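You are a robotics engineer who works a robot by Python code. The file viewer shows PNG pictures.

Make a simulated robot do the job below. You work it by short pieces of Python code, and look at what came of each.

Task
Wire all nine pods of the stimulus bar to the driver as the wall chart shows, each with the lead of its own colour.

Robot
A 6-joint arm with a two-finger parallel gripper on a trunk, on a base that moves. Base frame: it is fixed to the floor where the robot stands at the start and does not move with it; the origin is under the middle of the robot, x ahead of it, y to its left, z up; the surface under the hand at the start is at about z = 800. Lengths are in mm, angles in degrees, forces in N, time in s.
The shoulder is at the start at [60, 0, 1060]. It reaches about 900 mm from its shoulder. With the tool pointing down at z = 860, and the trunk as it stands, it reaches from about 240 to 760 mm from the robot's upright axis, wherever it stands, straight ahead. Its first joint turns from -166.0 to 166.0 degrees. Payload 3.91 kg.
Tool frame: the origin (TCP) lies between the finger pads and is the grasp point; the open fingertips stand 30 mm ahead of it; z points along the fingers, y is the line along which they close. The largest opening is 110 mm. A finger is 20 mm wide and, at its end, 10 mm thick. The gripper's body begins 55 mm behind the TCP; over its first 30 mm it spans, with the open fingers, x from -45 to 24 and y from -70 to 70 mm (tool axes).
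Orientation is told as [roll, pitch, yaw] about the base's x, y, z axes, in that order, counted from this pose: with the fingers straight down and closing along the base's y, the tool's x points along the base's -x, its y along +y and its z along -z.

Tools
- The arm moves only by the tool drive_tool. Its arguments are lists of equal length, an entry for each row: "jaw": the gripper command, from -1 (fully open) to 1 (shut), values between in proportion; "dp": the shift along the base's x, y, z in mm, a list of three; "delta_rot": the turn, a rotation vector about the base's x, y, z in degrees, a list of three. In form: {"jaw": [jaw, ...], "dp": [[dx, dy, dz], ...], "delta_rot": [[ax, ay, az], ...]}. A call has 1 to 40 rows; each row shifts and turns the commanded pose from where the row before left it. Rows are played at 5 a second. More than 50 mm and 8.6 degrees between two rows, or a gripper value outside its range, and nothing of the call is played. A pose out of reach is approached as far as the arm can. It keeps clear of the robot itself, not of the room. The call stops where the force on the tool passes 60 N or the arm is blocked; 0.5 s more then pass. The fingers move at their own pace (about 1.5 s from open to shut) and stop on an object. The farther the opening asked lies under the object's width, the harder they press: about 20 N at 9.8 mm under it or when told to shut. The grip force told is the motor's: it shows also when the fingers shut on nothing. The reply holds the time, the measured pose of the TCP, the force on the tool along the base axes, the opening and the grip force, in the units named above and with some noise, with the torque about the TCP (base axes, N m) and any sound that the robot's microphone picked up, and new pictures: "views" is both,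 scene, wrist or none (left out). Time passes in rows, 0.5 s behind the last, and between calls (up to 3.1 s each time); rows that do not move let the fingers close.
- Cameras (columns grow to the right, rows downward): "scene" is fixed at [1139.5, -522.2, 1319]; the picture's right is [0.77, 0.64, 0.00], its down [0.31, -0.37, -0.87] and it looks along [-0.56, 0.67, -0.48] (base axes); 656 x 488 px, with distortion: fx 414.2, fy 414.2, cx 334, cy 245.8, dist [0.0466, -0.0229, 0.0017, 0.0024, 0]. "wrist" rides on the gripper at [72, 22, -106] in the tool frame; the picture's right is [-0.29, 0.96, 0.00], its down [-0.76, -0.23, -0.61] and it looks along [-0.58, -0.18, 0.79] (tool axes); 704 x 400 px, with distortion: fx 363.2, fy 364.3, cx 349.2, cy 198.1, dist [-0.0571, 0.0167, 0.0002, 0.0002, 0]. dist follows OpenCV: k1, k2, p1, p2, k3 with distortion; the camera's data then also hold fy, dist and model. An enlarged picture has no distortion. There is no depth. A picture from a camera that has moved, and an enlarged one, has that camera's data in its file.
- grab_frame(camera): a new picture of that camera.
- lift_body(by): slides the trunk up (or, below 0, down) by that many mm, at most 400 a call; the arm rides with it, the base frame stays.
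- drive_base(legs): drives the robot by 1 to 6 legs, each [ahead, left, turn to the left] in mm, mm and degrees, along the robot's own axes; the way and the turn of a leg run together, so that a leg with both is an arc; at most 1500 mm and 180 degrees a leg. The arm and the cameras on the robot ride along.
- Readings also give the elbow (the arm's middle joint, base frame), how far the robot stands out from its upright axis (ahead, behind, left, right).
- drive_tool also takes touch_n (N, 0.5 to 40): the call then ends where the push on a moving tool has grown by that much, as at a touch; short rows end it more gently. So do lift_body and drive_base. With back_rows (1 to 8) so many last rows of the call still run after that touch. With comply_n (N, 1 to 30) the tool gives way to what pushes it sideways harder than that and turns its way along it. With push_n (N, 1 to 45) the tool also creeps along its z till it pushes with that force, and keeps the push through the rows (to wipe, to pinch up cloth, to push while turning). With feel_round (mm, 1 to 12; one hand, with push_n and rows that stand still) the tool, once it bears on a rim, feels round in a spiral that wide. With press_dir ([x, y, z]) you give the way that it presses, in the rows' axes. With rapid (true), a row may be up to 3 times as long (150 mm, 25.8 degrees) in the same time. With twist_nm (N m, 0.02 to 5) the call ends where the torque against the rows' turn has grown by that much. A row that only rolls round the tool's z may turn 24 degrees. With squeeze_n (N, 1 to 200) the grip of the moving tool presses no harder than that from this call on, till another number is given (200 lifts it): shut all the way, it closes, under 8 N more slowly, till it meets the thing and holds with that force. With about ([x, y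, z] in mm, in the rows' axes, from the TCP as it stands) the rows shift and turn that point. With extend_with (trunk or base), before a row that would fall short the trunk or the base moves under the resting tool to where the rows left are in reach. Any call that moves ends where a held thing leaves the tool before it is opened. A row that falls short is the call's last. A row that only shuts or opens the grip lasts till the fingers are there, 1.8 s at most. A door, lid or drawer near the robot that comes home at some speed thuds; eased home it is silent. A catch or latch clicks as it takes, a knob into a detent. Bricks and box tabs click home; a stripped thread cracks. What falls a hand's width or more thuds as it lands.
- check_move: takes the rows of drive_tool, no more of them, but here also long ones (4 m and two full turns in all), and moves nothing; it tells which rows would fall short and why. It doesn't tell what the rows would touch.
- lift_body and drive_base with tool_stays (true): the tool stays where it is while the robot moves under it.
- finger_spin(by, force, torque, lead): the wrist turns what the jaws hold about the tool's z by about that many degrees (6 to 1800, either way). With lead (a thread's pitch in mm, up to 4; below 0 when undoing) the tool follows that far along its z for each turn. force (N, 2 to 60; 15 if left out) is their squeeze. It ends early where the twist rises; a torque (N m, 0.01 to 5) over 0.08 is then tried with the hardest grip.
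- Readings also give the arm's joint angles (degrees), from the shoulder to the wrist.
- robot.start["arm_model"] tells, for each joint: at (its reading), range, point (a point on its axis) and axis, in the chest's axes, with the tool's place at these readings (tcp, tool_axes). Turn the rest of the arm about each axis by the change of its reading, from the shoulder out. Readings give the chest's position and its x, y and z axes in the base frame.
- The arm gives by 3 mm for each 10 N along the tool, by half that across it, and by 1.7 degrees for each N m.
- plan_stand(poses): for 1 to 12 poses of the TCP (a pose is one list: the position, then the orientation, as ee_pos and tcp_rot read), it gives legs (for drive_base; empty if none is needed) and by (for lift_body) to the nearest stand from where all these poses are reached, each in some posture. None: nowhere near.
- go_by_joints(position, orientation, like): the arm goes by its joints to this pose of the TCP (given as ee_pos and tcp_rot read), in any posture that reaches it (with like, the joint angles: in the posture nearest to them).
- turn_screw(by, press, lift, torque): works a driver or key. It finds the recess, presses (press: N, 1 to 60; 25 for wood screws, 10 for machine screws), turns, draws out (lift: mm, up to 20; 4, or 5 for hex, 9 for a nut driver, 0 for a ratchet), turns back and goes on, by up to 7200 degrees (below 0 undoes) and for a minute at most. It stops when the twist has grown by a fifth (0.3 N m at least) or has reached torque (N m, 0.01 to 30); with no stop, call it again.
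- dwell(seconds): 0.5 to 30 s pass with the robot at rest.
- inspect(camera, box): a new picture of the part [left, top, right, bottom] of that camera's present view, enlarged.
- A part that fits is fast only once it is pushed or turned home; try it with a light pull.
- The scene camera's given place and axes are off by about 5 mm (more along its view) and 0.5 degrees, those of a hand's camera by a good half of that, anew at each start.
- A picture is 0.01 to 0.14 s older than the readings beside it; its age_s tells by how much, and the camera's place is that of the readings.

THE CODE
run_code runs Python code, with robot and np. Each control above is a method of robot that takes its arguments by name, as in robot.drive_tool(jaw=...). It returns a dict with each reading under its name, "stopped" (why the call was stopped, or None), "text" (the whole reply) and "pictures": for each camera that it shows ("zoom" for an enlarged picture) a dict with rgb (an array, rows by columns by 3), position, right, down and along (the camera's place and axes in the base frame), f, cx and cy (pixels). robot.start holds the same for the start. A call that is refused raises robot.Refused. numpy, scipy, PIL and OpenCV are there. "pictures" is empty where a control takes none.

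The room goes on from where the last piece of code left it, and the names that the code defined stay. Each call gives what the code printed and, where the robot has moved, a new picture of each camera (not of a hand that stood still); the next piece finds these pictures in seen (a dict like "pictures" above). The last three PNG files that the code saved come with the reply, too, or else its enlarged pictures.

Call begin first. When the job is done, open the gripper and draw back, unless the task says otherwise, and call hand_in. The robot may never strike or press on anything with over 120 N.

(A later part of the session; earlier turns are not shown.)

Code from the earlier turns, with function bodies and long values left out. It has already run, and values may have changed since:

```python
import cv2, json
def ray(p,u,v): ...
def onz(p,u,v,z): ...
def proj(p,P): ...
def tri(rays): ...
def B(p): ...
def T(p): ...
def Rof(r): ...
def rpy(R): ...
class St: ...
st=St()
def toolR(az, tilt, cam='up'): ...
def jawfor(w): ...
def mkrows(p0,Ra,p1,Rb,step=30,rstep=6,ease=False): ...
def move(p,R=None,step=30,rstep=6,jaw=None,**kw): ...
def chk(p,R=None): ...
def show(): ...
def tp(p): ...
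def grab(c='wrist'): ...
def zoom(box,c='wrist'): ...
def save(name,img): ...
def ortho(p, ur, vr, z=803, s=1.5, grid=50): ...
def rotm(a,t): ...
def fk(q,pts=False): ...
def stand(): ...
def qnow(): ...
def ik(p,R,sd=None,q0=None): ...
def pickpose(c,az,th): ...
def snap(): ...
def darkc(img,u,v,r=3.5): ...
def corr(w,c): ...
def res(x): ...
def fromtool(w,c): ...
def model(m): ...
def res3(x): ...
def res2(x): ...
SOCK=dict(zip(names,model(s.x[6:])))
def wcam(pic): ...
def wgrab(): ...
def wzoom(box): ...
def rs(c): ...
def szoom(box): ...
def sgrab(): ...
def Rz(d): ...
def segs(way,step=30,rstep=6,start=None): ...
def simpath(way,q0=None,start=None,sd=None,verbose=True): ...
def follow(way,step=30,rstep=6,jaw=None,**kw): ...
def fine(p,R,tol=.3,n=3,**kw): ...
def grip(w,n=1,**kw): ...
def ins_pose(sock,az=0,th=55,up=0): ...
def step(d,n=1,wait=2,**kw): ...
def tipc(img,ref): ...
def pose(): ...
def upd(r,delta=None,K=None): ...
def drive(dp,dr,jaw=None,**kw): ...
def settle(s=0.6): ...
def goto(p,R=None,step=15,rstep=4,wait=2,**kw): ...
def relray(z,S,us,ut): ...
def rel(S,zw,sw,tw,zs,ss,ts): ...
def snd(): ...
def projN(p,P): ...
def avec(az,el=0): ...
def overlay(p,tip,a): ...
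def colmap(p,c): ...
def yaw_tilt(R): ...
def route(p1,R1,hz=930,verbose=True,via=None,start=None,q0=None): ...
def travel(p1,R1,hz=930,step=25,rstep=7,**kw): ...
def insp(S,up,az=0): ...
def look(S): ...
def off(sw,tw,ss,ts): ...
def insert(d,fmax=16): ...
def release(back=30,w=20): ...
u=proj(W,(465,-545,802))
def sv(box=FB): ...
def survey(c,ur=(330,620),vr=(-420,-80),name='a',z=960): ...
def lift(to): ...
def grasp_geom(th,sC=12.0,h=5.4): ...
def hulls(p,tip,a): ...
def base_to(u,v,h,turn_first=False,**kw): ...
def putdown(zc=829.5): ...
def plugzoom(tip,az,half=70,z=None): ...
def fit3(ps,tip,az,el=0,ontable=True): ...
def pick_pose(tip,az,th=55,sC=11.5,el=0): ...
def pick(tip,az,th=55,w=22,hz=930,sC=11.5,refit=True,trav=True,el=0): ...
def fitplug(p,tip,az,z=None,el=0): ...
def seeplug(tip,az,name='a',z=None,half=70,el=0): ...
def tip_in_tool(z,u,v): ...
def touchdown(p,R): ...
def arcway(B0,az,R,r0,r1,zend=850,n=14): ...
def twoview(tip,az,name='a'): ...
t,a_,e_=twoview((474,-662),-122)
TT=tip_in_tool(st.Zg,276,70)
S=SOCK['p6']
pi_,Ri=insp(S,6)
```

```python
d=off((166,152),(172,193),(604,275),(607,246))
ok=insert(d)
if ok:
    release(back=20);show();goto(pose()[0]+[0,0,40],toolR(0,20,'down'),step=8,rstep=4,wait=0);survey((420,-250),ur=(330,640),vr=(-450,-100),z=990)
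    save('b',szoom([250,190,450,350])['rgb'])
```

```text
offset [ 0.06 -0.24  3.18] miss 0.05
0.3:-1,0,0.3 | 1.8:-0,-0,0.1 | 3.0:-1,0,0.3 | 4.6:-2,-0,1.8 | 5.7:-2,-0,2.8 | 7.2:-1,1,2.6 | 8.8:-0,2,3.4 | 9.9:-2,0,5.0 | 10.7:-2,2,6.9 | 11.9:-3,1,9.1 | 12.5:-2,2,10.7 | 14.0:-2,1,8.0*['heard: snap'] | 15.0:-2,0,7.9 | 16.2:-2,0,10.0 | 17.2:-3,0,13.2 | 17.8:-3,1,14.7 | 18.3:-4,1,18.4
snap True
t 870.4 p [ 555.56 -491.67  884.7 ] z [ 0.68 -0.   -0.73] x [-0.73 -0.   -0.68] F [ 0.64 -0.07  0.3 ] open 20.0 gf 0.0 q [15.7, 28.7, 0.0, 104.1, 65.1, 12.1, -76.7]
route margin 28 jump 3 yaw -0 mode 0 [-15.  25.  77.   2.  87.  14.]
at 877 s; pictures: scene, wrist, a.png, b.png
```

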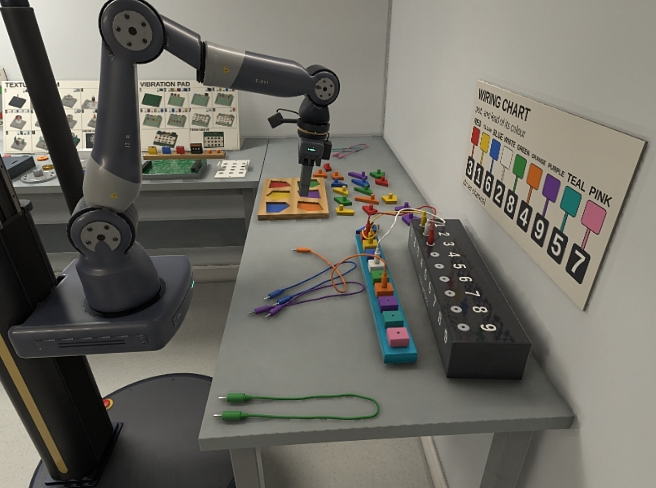

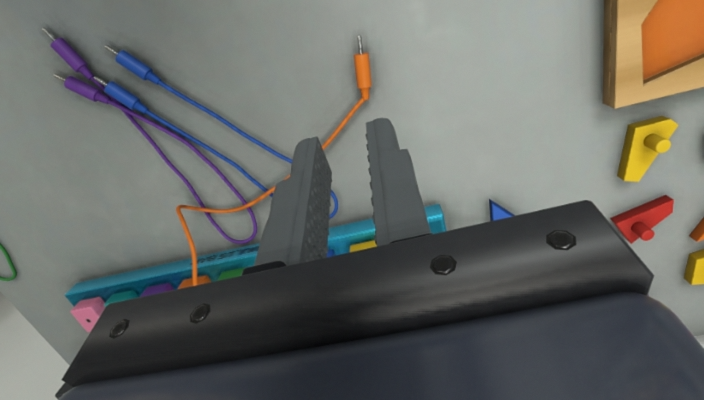

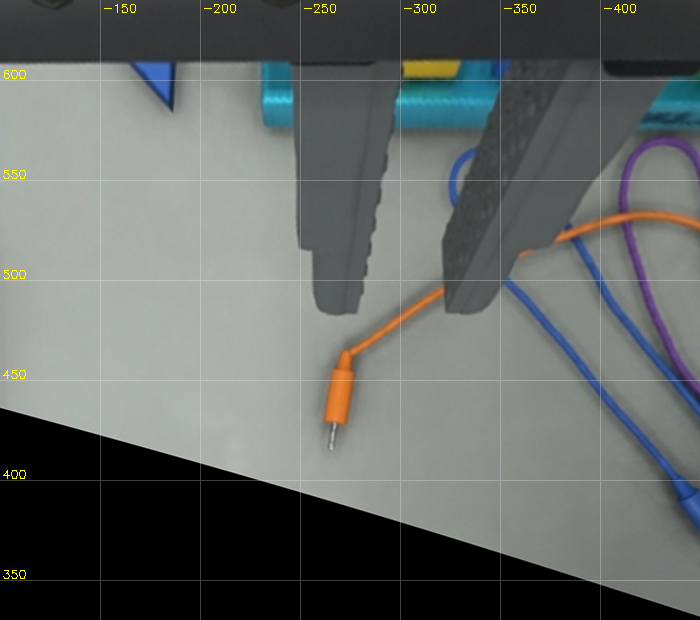

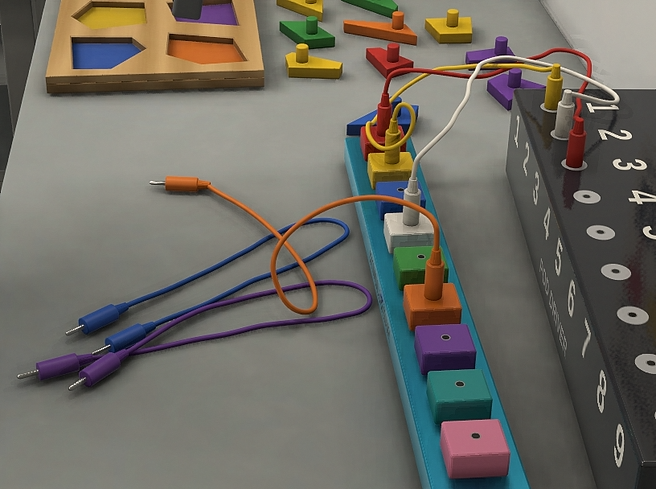

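```python
def relay(tip,az,c,az2,up=25):
    pick(tip,az,th=0,sC=5,hz=920)
    R2=toolR(az2,0,'up');p=pose()[0]
    follow([((p[0],p[1],830+up),pose()[1]),((c[0],c[1],830+up),R2)],step=6,rstep=5);putdown()
tip,az=seeplug((415,-265),171,None)
relay(tip,az,(410,-240),95)
survey((400,-215),ur=(330,640),vr=(-450,-100),z=950)
```

```text
plug [ 415.38 -265.14  804.6 ] az 170.7 score 0.93
route margin 28 jump 3 yaw -10 mode 0 [-17.  27.  96.  -0.  57.  26.]
plug [ 416.06 -264.95  804.6 ] az 170.6 score 0.94
touch dz -0.1 [ 0.8  -1.66  4.35] open 10.9 20.1
t 892.2 p [ 441.66 -269.69  859.39] z [ 0.01 -0.   -1.  ] x [-0.99  0.16 -0.01] F [-0.29  1.13  0.6 ] open 10.9 gf 19.9 q [-17.4, 28.7, 0.0, 97.1, -0.1, 54.1, 26.5]
put [ 410.12 -240.48  830.26] [-0.8  -1.29  1.77]
route margin 35 jump 3 yaw 85 mode 0 [-20.  27.  83.   3.  80.  19.]
at 911 s; pictures: scene, wrist, b.png, a.png
```

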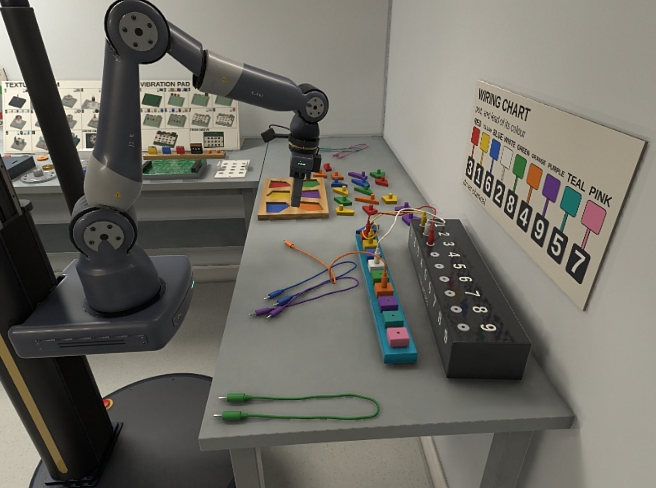

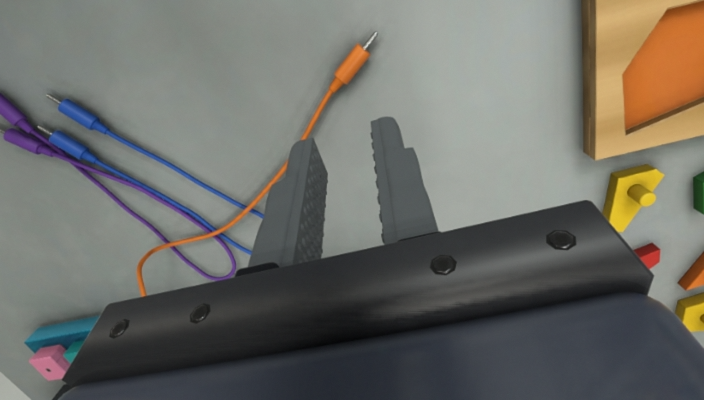

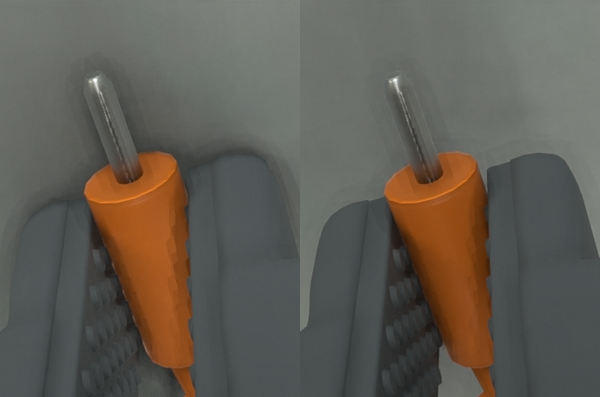

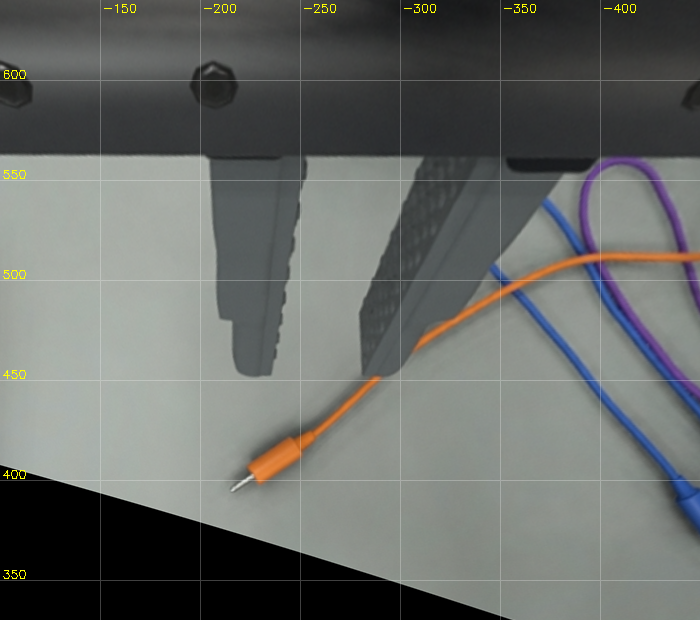

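```python
tip,az=seeplug((395,-215),123,None)
pick(tip,az,th=52,sC=10.8,hz=930)
```

```text
plug [ 394.9  -215.18  804.6 ] az 124.1 score 0.97
route margin 21 jump 2 yaw -56 mode 0 [-0. 43. 88. 41. 86. 39.]
plug [ 394.95 -214.11  804.6 ] az 123.7 score 0.83
touch dz 0.2 [-1.16  1.53  2.54] open 10.9 20.2
t 925.3 p [ 421.23 -254.74  855.75] z [-0.43  0.66 -0.62] x [-0.34  0.52  0.79] F [ 0.99 -0.28  0.  ] open 10.9 gf 20.1 q [-0.1, 43.9, 0.0, 89.2, 41.1, 84.1, 37.6]
at 925 s; pictures: scene, wrist, a.png, b.png
```

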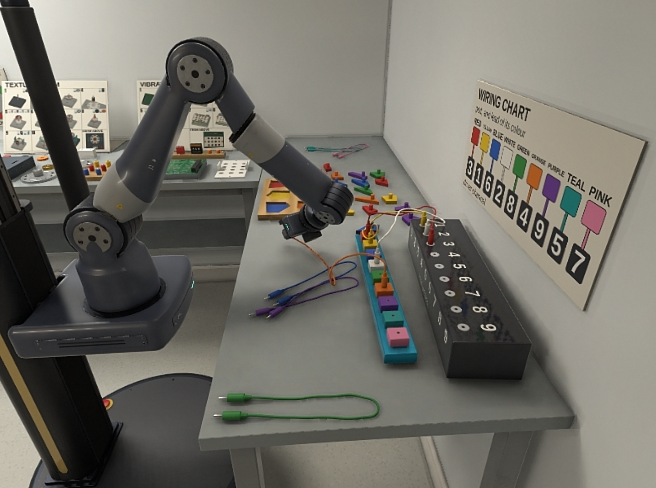

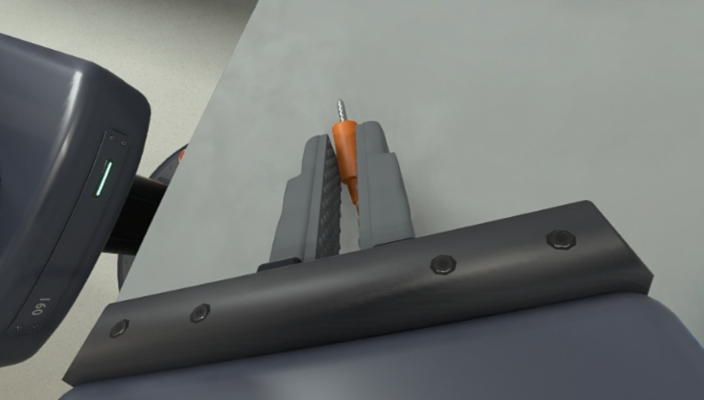

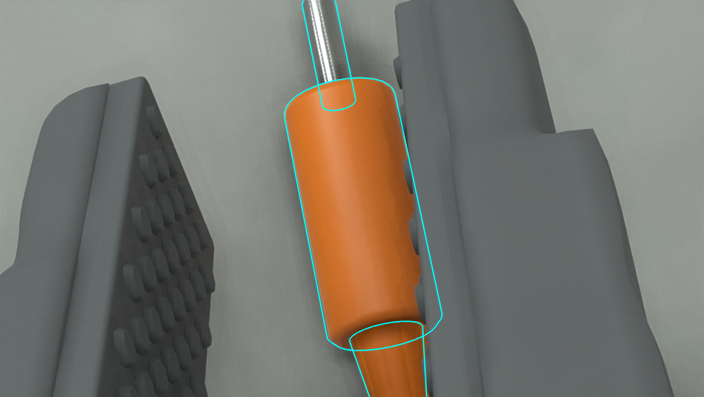

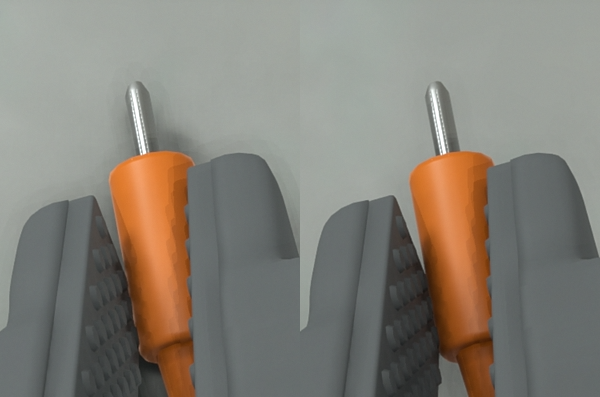

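```python
TT=tip_in_tool(st.Zg,284,83);print(TT)
S=SOCK['d4'];pi_,Ri=insp(S,6)
FB=[300,120,520,340]
ims=[]
travel((490,-370,1080),Ri,hz=980,step=15,rstep=6);ims.append(sv(FB))
for P in [(635,-360,1170),(735,-385,1140),(725,-440,1040)]:
    goto(P,Ri,step=12);ims.append(sv(FB));show()
save('a',np.hstack(ims))
```

```text
[14.02 -0.25 51.  ]
route margin 17 jump 3 yaw 57 mode 0 [-4.  2. 96. -3. 45.  5.]
t 936.7 p [ 635.44 -359.62 1170.38] z [ 0.61  0.01 -0.79] x [-0.79 -0.   -0.61] F [ 0.04  0.11 -0.42] open 10.9 gf 19.8 q [-3.9, 24.0, 0.0, 54.6, -2.1, 63.6, 3.6]
t 939.7 p [ 735.03 -384.84 1138.85] z [ 0.62  0.   -0.78] x [-0.78  0.   -0.62] F [ 0.24 -0.03 -0.23] open 10.9 gf 19.7 q [-0.8, 41.8, 0.0, 33.2, -0.4, 66.8, 0.7]
t 942.2 p [ 725.19 -440.93 1040.11] z [ 0.61 -0.   -0.79] x [-0.79 -0.01 -0.61] F [-0.08 -0.04 -0.57] open 10.8 gf 20.0 q [5.1, 40.5, 0.0, 51.9, 4.2, 50.2, -7.4]
at 942 s; pictures: scene, wrist, a.png
```

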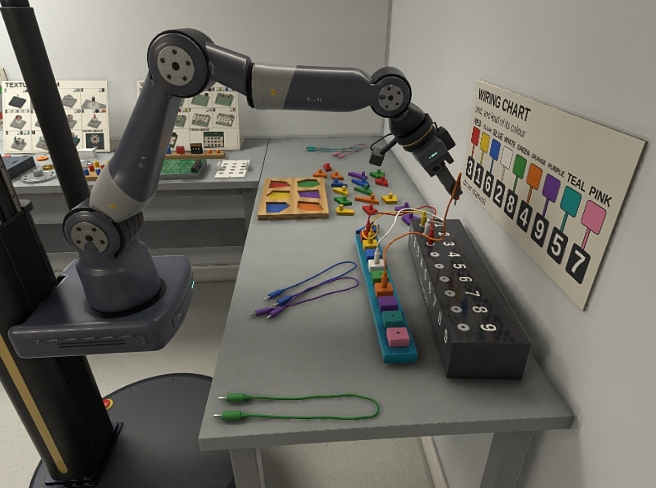

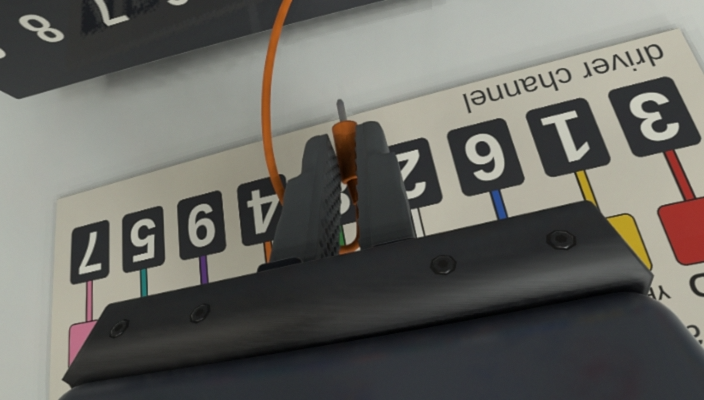

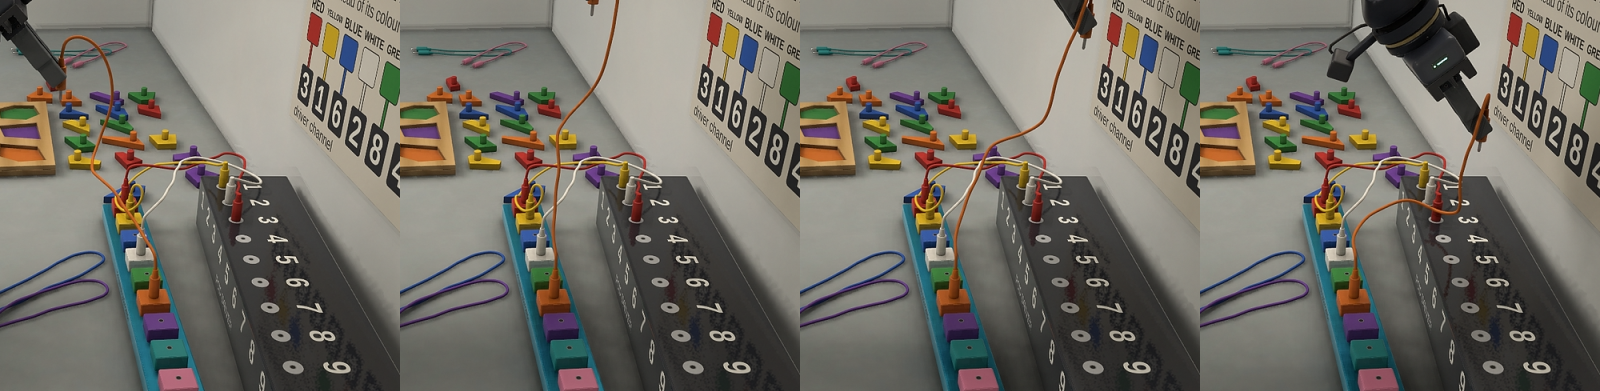

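```python
FB=[335,180,495,320]
ims=[]
for P in [pi_+[5,0,60],pi_+[0,0,25]]:
    goto(P,Ri,step=8);ims.append(szoom(FB)['rgb']);show()
save('a',np.hstack(ims))
```

```text
t 944.2 p [ 704.65 -437.94  992.84] z [ 0.62 -0.   -0.79] x [-0.79  0.   -0.62] F [-0.2  -0.42 -0.3 ] open 10.8 gf 20.1 q [4.9, 38.7, 0.0, 63.2, 4.8, 40.4, -7.8]
t 945.7 p [ 699.97 -438.16  958.2 ] z [ 0.61 -0.   -0.79] x [-0.79  0.   -0.61] F [ 0.41 -0.04 -0.22] open 10.8 gf 19.8 q [4.9, 39.8, 0.0, 67.7, 5.5, 34.8, -8.6]
at 946 s; pictures: scene, wrist, a.png
```

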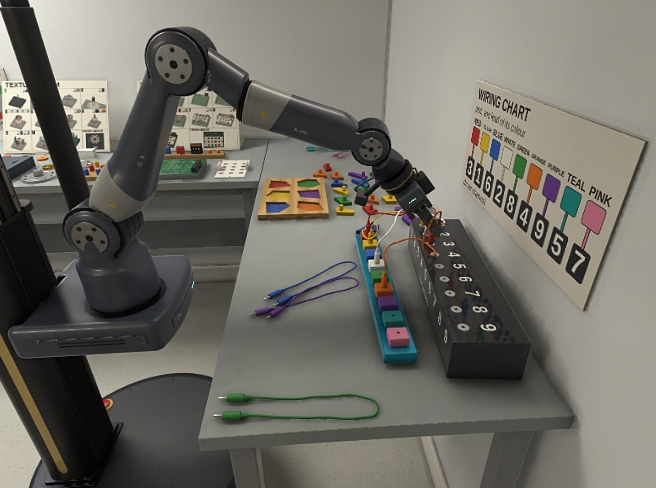

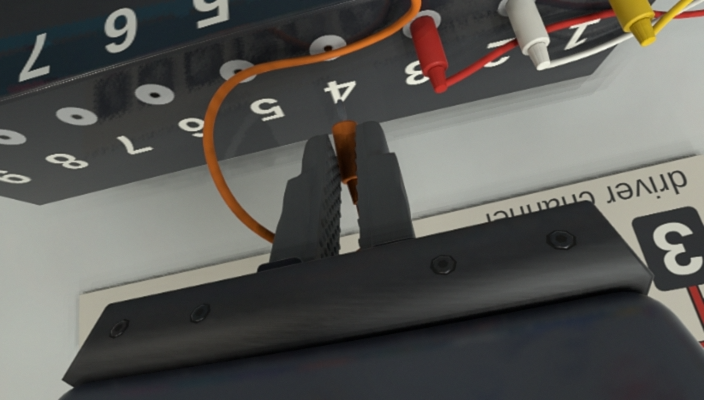

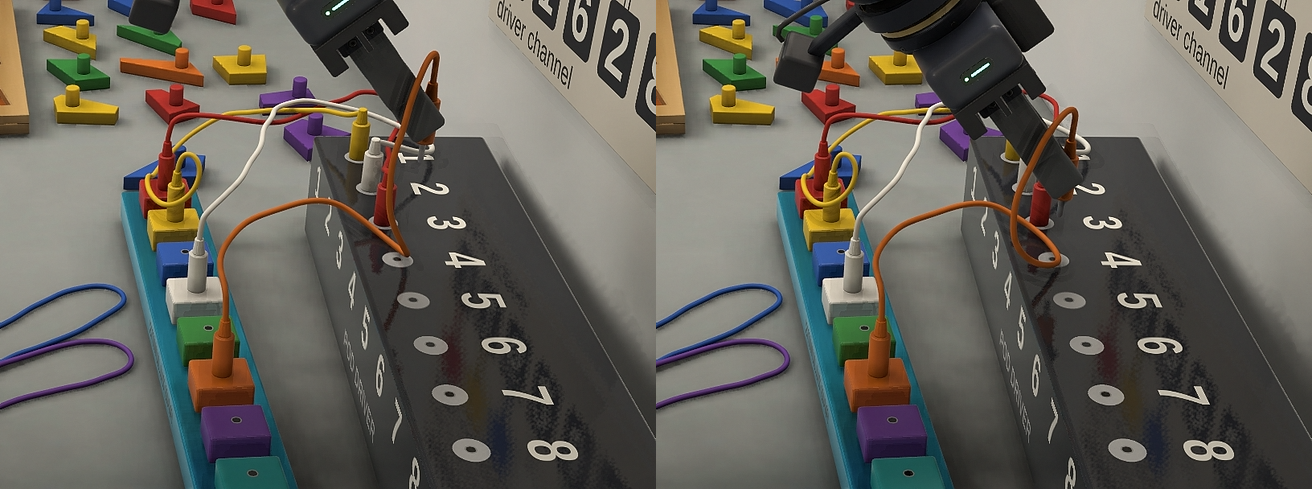

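```python
ims=[]
for P in [pi_+[-5,0,55],pi_+[-70,-15,50],pi_+[-65,-15,0],pi_+[-25,0,2]]:
    goto(P,Ri,step=8);ims.append(sv(FB));show()
save('a',np.hstack(ims))
```

```text
t 947.0 p [ 694.92 -438.45  987.75] z [ 0.62  0.   -0.78] x [-0.78  0.01 -0.62] F [0.2  0.22 0.45] open 10.8 gf 20.0 q [5.2, 37.2, 0.0, 66.7, 6.0, 37.9, -8.8]
t 949.5 p [ 629.08 -453.2   983.21] z [ 0.61  0.   -0.79] x [-0.79 -0.   -0.61] F [-0.25 -0.14 -0.75] open 10.8 gf 20.0 q [7.9, 28.3, 0.0, 81.2, 9.6, 33.3, -14.7]
t 951.3 p [ 634.98 -452.79  933.23] z [ 0.61  0.   -0.79] x [-0.79 -0.   -0.61] F [ 0.07  0.44 -0.15] open 10.8 gf 20.1 q [7.8, 32.8, 0.0, 83.7, 11.7, 26.4, -17.1]
t 953.0 p [ 674.24 -438.26  935.8 ] z [ 0.62 -0.   -0.79] x [-0.79  0.   -0.62] F [ 0.08  0.16 -0.12] open 10.8 gf 20.6 q [5.3, 37.6, 0.0, 75.6, 6.9, 28.9, -10.3]
at 953 s; pictures: scene, wrist, a.png
```

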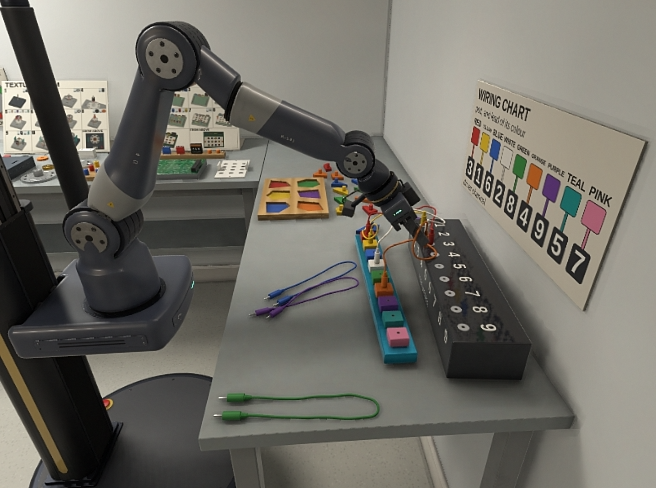

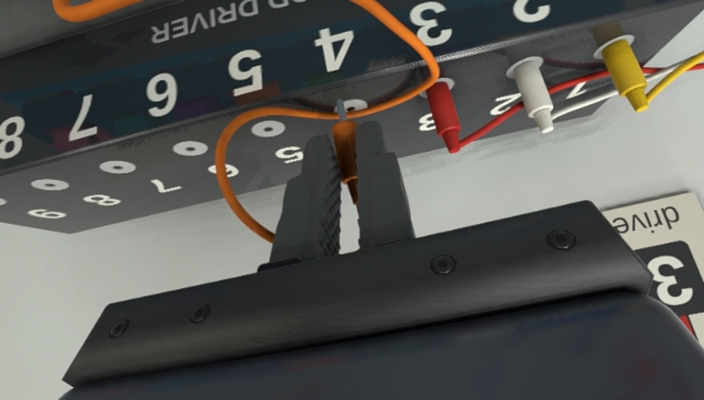

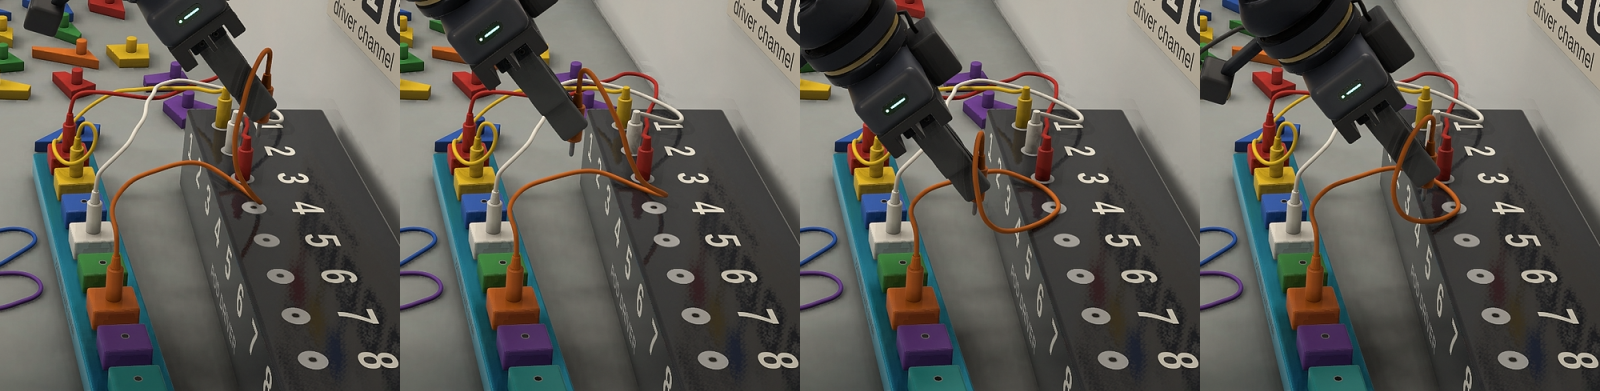

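```python
ims=[]
FB=[320,150,520,330]
p2_,R2_=insp(S,130,0);p3_,R3_=insp(S,130,45);p4_,R4_=insp(S,130,90)
way=[(pi_+[-25,0,90],Ri),(p2_,R2_),(p3_,R3_),(p4_,R4_),insp(S,60,90),insp(S,0,90)]
mm,mj,q=simpath(way)
follow(way[:3],step=8,rstep=4);ims.append(sv(FB))
follow(way[3:4],step=8,rstep=4);ims.append(sv(FB));save('b',wgrab()['rgb'])
follow(way[4:5],step=8,rstep=4);settle();ims.append(sv(FB));show()
save('a',np.hstack(ims))
```

```text
margin -99 maxjump 14 min|q6| 31 end [ 16.  83.  -8.  39. 112. -93.]
t 962.3 p [ 713.42 -456.49 1046.  ] z [ 0.17  0.6  -0.78] x [-0.22 -0.75 -0.62] F [ 0.02 -0.01  0.08] open 10.8 gf 20.0 q [16.6, 67.8, 0.0, 1.3, 40.3, 106.6, -77.3]
at 962 s; pictures: scene, wrist, b.png, a.png
```

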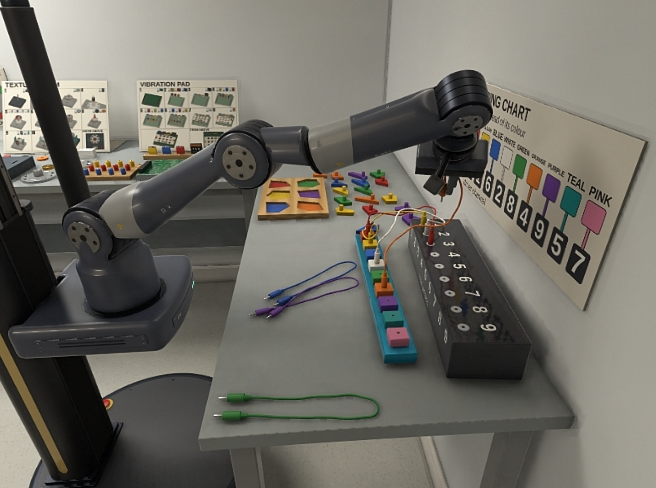

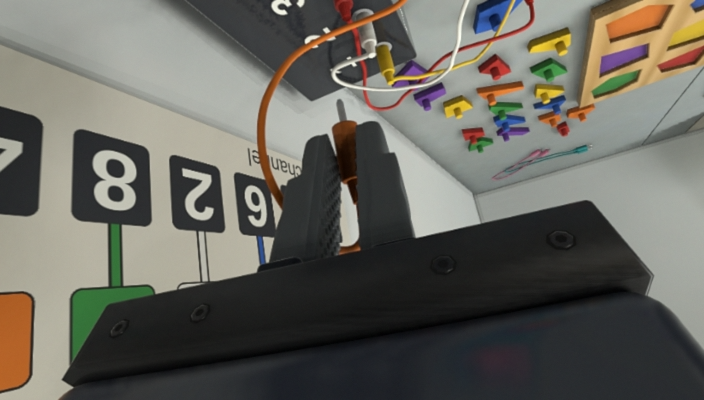

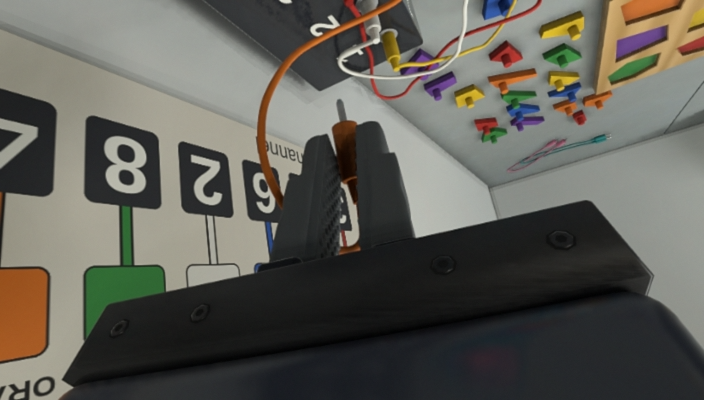

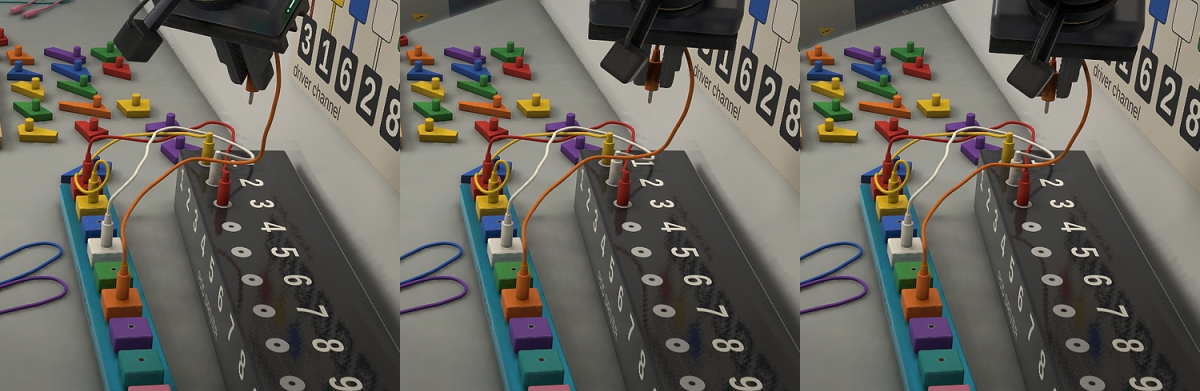

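```python
print(st.r['text'][:300]);print(robot.start['arm_model']['tcp'])
W=sgrab();print('platform front',[onz(W,*uv,z) for uv,z in [((196,283),770),((180,255),785)]])
sd=stand();sd[0]+=70
for a in (45,60,75,90): print(a,*ik(*insp(S,-14,a),sd),*ik(*insp(S,100,a),sd))
base_to(stand()[0]+70,stand()[1],stand()[2],tool_stays=True);show()
```

```text
t: 962.3
ee_pos: [828.5, 175.9, 1046.2]
tcp_rot: [-0.1, -38.4, 118.4]
force: [0.4, 0.4, -0.1]
mean force: [0.02, 0.01, 0.08]
ft_torque: [0.02, 0.0, 0.02]
opening: 10.8
gripper_force: 20.0
joint angles: [16.6, 67.8, 0.0, 1.3, 40.3, 106.6, -77.3]
elbow: [602.0, -91.2, 1118.2]
trunk travel left (down, 
[451.4, 25.3, 36.1]
platform front [array([ 192.28, -342.43,  770.  ]), array([ 132.48, -233.58,  785.  ])]
45 [ 16.76  42.13  72.59  42.37  53.79 -84.49] 61.20619819420886 [ 16.75  35.4   62.83  36.34  66.6  -72.46] 48.40427810788364
60 [ 18.15  47.24  63.46  40.96  66.87 -94.41] 48.129632727103996 [ 18.14  41.38  53.19  37.84  79.37 -83.73] 35.62622384976814
75 [  18.41   53.18   52.52   38.55   79.99 -102.71] 35.006645861320266 [ 18.41  48.47  41.1   37.91  92.7  -92.72] 22.30361961676229
90 [  17.74   59.96   39.68   35.84   93.27 -110.19] 21.72554824236842 [ 17.73  57.1   25.52  37.67 106.95 -99.86] 8.053160132319576
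base None [  62.61 -388.55   -0.5   951.4 ] []
t 964.5 p [ 711.45 -456.93 1047.  ] z [ 0.18  0.59 -0.79] x [-0.22 -0.75 -0.62] F [-0.07 -0.07  0.  ] open 10.8 gf 20.4 q [18.6, 47.2, 0.0, 39.8, 38.3, 93.9, -90.4]
at 965 s; pictures: scene, wrist
```

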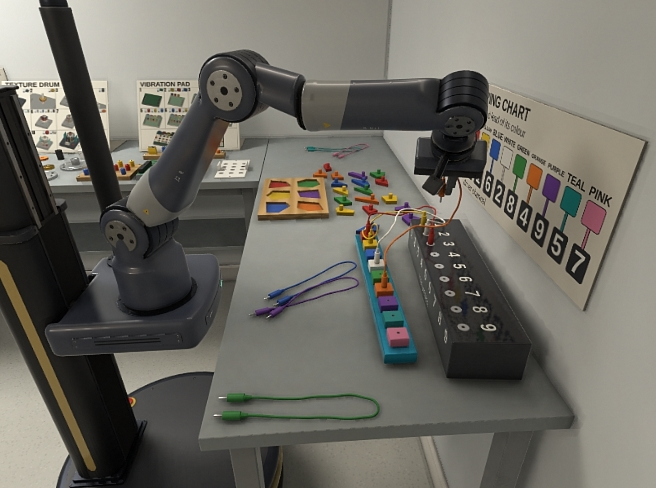

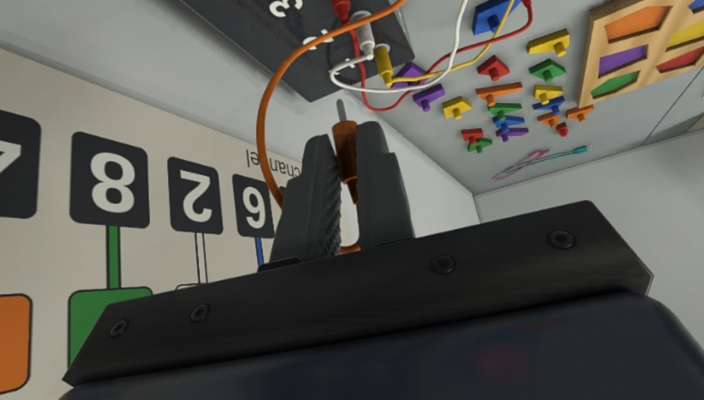

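```python
way=[insp(S+[-5,-25,0],65,80),insp(S+[-10,-30,0],12,80),insp(S,8,80)]
mm,mj,q=simpath(way);ims=[]
if mm>3:
    for w in way:
        goto(*w,step=7);ims.append(cv2.resize(wgrab()['rgb'][:260,120:600],None,fx=1.1,fy=1.1));show()
    save('a',np.hstack(ims));save('b',szoom([350,180,510,320])['rgb'])
```

```text
margin 20 maxjump 2 min|q6| 87 end [  18.   55.   46.   38.   87. -103.]
t 966.9 p [ 710.95 -484.23  991.33] z [ 0.11  0.61 -0.79] x [-0.14 -0.77 -0.62] F [-0.18  0.08 -0.34] open 10.8 gf 20.1 q [21.0, 52.9, 0.0, 39.0, 37.7, 95.3, -100.1]
t 969.0 p [ 706.52 -488.45  939.32] z [ 0.11  0.6  -0.79] x [-0.14 -0.78 -0.61] F [ 0.13 -0.34  0.22] open 10.8 gf 20.0 q [21.4, 54.3, 0.0, 45.4, 37.0, 89.3, -105.2]
t 970.6 p [ 716.07 -458.54  934.57] z [ 0.1   0.6  -0.79] x [-0.13 -0.78 -0.61] F [-0.13 -0.33 -0.29] open 10.8 gf 19.8 q [18.3, 54.5, 0.0, 45.8, 37.3, 87.3, -103.6]
at 971 s; pictures: scene, wrist, a.png, b.png
```

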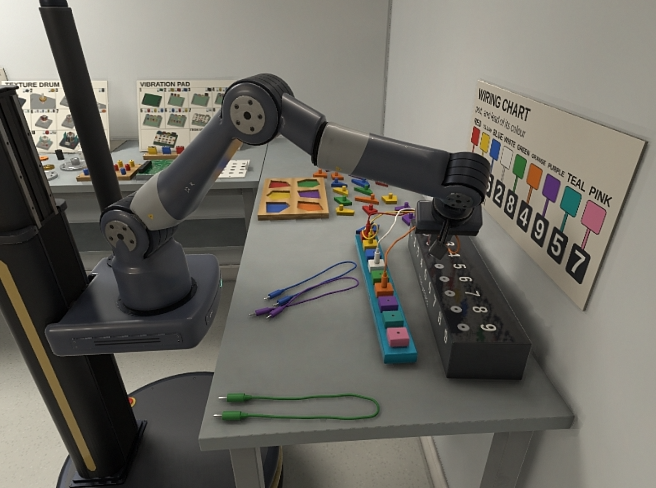

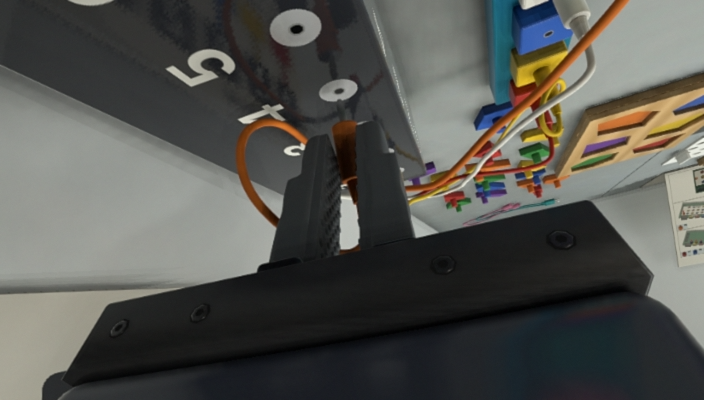

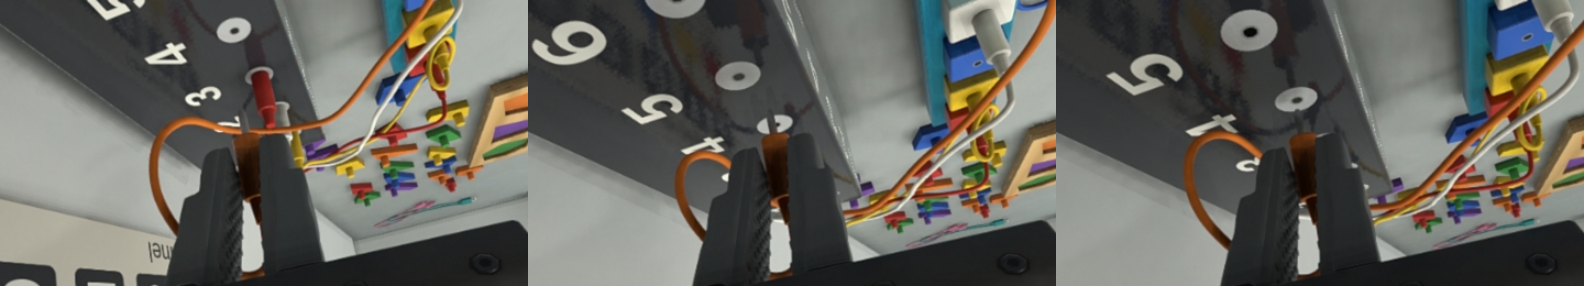

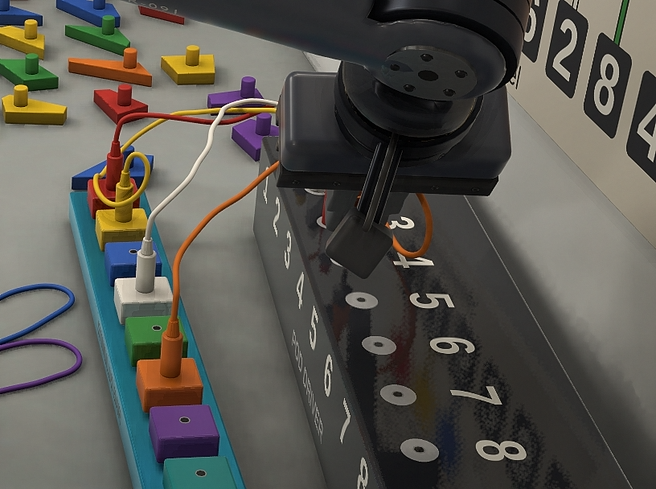

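```python
goto(*insp(S,6,80),step=3);look(S)
a=st.zw['rgb'].astype(float)[:,130:530];a=np.clip((a-40)*1.8,0,255).astype(np.uint8);save('a',cv2.resize(a[:330,50:350],None,fx=2,fy=2,interpolation=cv2.INTER_CUBIC))
```

```text
wrist sock [173.12 141.75] tip [187.84 219.2 ] scene sock [617.72 264.3 ] tip [627.18 200.09]
at 971 s; pictures: scene, wrist, b.png, a.png
```

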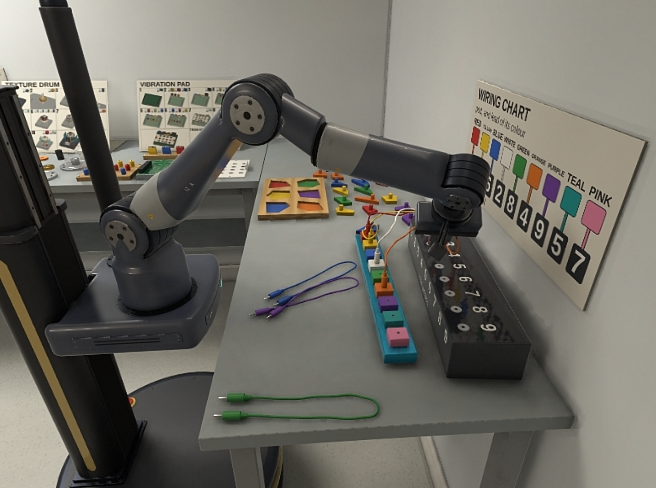

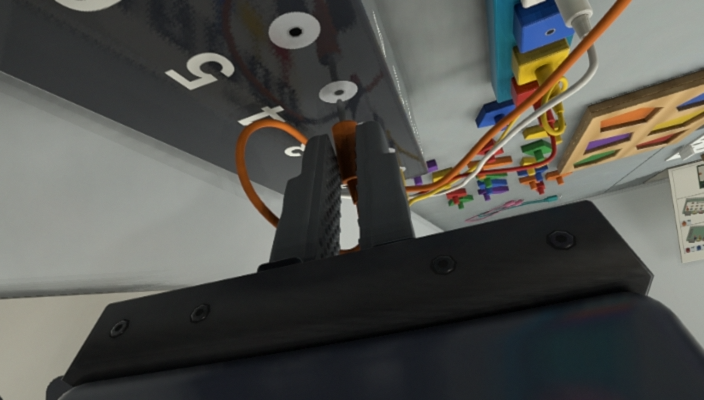

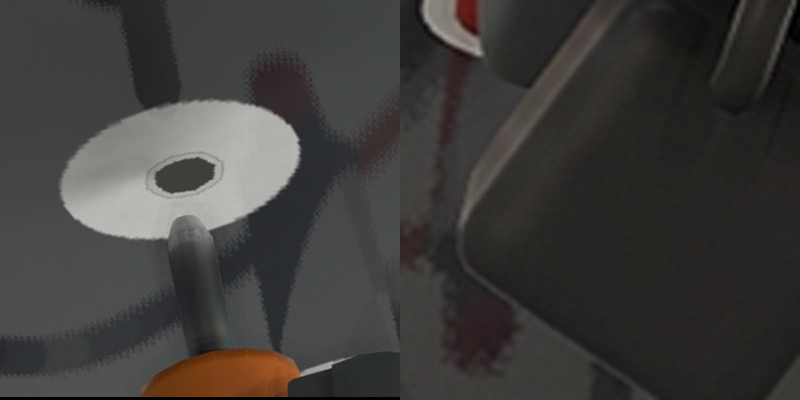

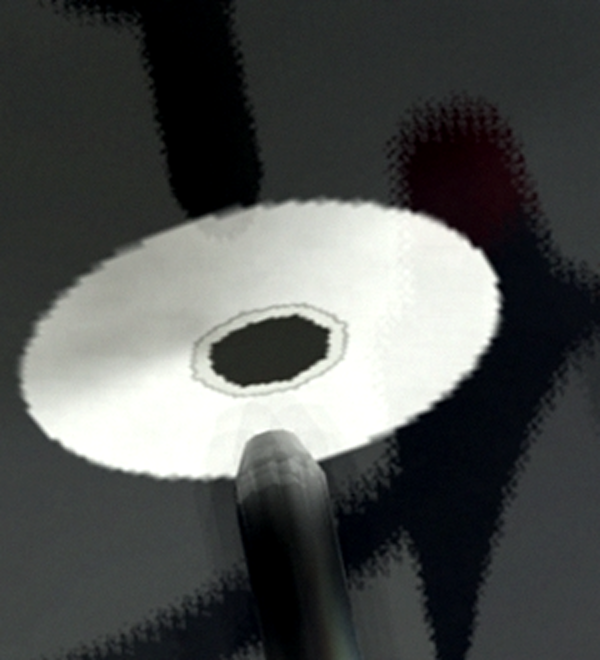

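```python
def offm(sw,tw,mw):
    g=lambda x:np.array(x,float)+[130,0]
    o,dt=relray(st.zw,st.S,g(sw),g(tw));dm=ray(st.zw,*g(mw))[1]
    M=np.array([1,1,-1.]);o2=(o-st.S)*M+st.S
    P,e=tri([(o,dt),(o2,dm*M)]);print('offset',P-st.S,e[0]);return P-st.S
d=offm((185,174),(187,218),(162,119))
ok=insert(d)
if ok:
    release();goto(pose()[0]+[-20,-30,80],step=10);show()
    travel((560,-500,1060),toolR(0,20,'down'),hz=1040)
    save('b',szoom([335,180,495,320])['rgb'])
```

```text
offset [ 0.3  -1.24  4.26] 0.167644813244627
0.4:-0,-0,0.4 | 2.1:-1,-0,0.9 | 3.5:-1,-0,1.9 | 4.5:-0,-0,3.6 | 5.9:-2,0,3.3 | 7.5:-0,-1,3.6 | 8.7:0,-2,4.4 | 9.9:0,-0,7.4 | 10.9:0,0,8.5 | 11.6:0,-0,9.3 | 13.0:0,0,8.6 | 14.1:1,0,8.3*['heard: snap'] | 15.2:0,-1,10.4 | 16.1:0,-0,12.5 | 16.7:-0,0,17.0
snap True
t 992.8 p [ 690.71 -520.42 1013.63] z [ 0.11  0.61 -0.79] x [-0.14 -0.77 -0.62] F [-0.24  0.32  0.58] open 19.9 gf 0.1 q [24.8, 51.8, 0.0, 37.2, 37.4, 100.2, -101.3]
route margin 12 jump 3 yaw -80 mode 1 [ 16.  13.  82.   6.  66. -18.]
at 999 s; pictures: scene, wrist, b.png
```

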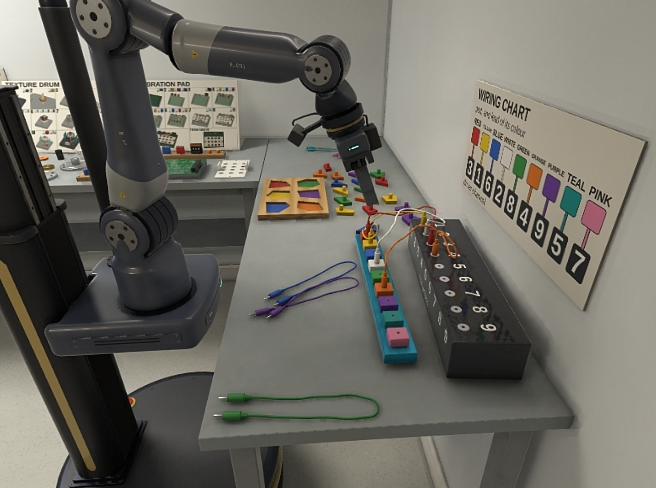

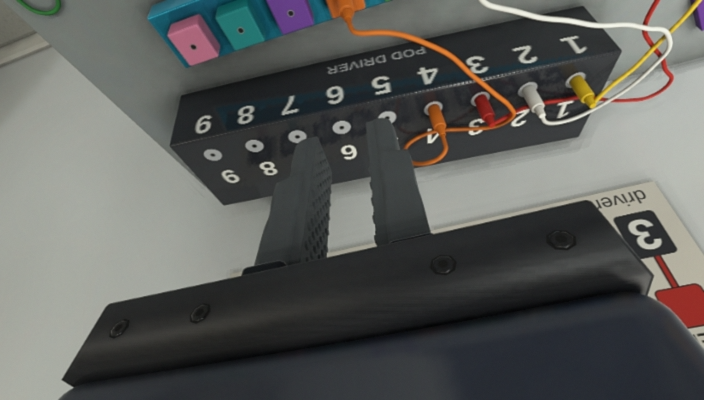

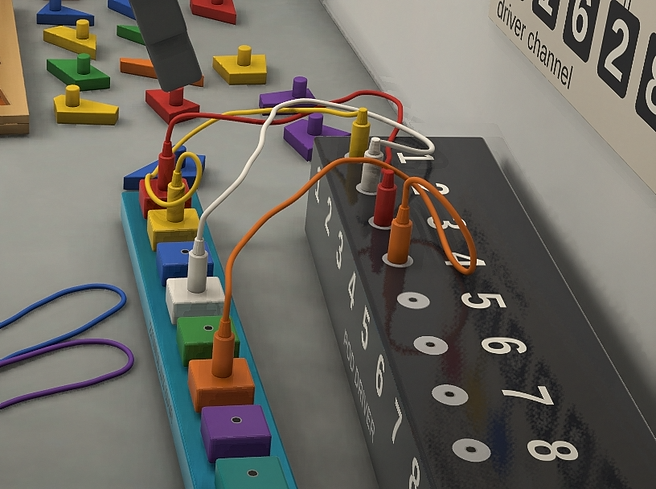

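```python
travel((480,-390,1040),toolR(0,0,'down'),hz=1040)
lift(1080);base_to(90,-15,45)
travel((600,600,960),toolR(50,12,'down'),hz=1000);settle();show()
W=wgrab();save('a',ortho(W,(430,800),(430,750),z=803,s=2))
u=proj(W,(665,610,803));print(u);save('b',wzoom([u[0]-100,max(0,u[1]-57),u[0]+100,max(0,u[1]-57)+114])['rgb'])
```

```text
route margin 32 jump 2 yaw -0 mode 0 [-0.  9. 88. -0. 83. -0.]
base None [  88.11  -10.49   44.2  1080.  ] []
route margin -99 jump 9 yaw 5 mode 1 [-6. 83.  1. -0. 84.  1.]
Traceback (most recent call last):
  File "code84", line 4, in <module>
    travel((600,600,960),toolR(50,12,'down'),hz=1000);settle();show()
    ~~~~~~^^^^^^^^^^^^^^^^^^^^^^^^^^^^^^^^^^^^^^^^^^^
  File "code26", line 30, in travel
    follow(route(p1,R1,hz,**kw),step=step,rstep=rstep)
           ~~~~~^^^^^^^^^^^^^^^
  File "code26", line 27, in route
    if best[1]<1 or best[2]>25: raise RuntimeError('no route')
                                ^^^^^^^^^^^^^^^^^^^^^^^^^^^^^^
RuntimeError: no route
at 1010 s; pictures: scene, wrist
```

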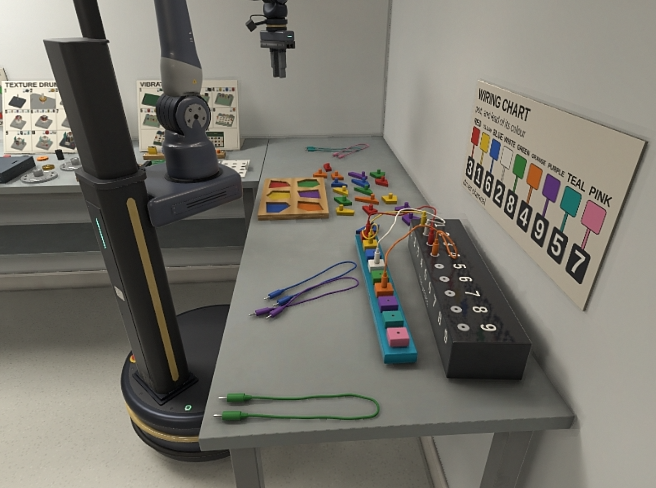

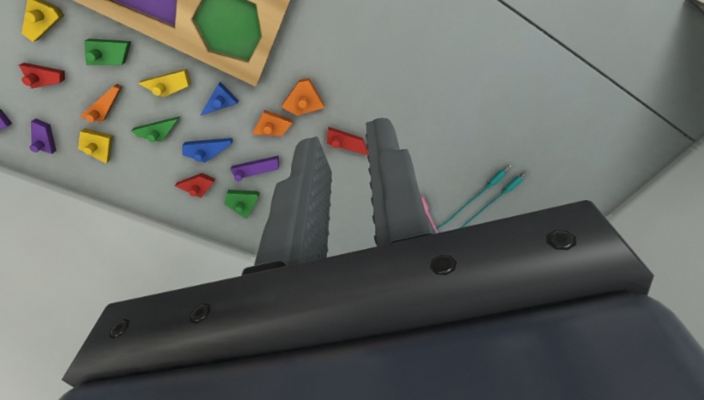

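```python
travel((570,555,910),toolR(50,15,'down'),hz=900,via=(520,500,950));settle();show()
W=wgrab();save('a',ortho(W,(430,800),(430,750),z=803,s=2))
u=proj(W,(665,610,803));print(u);save('b',wzoom([u[0]-120,max(0,u[1]-68),u[0]+120,max(0,u[1]-68)+136])['rgb'])
```

```text
route margin 32 jump 4 yaw 5 mode 0 [-6. 67. 42. -0. 55.  0.]
t 1016.8 p [569.61 554.88 910.18] z [ 0.17  0.2  -0.97] x [-0.62 -0.74 -0.26] F [ 0.15 -0.25  0.21] open 19.9 gf 0.0 q [-5.9, 66.5, 0.0, 43.5, -0.1, 54.8, 0.1]
[330.01 173.74]
at 1017 s; pictures: scene, wrist, a.png, b.png
```

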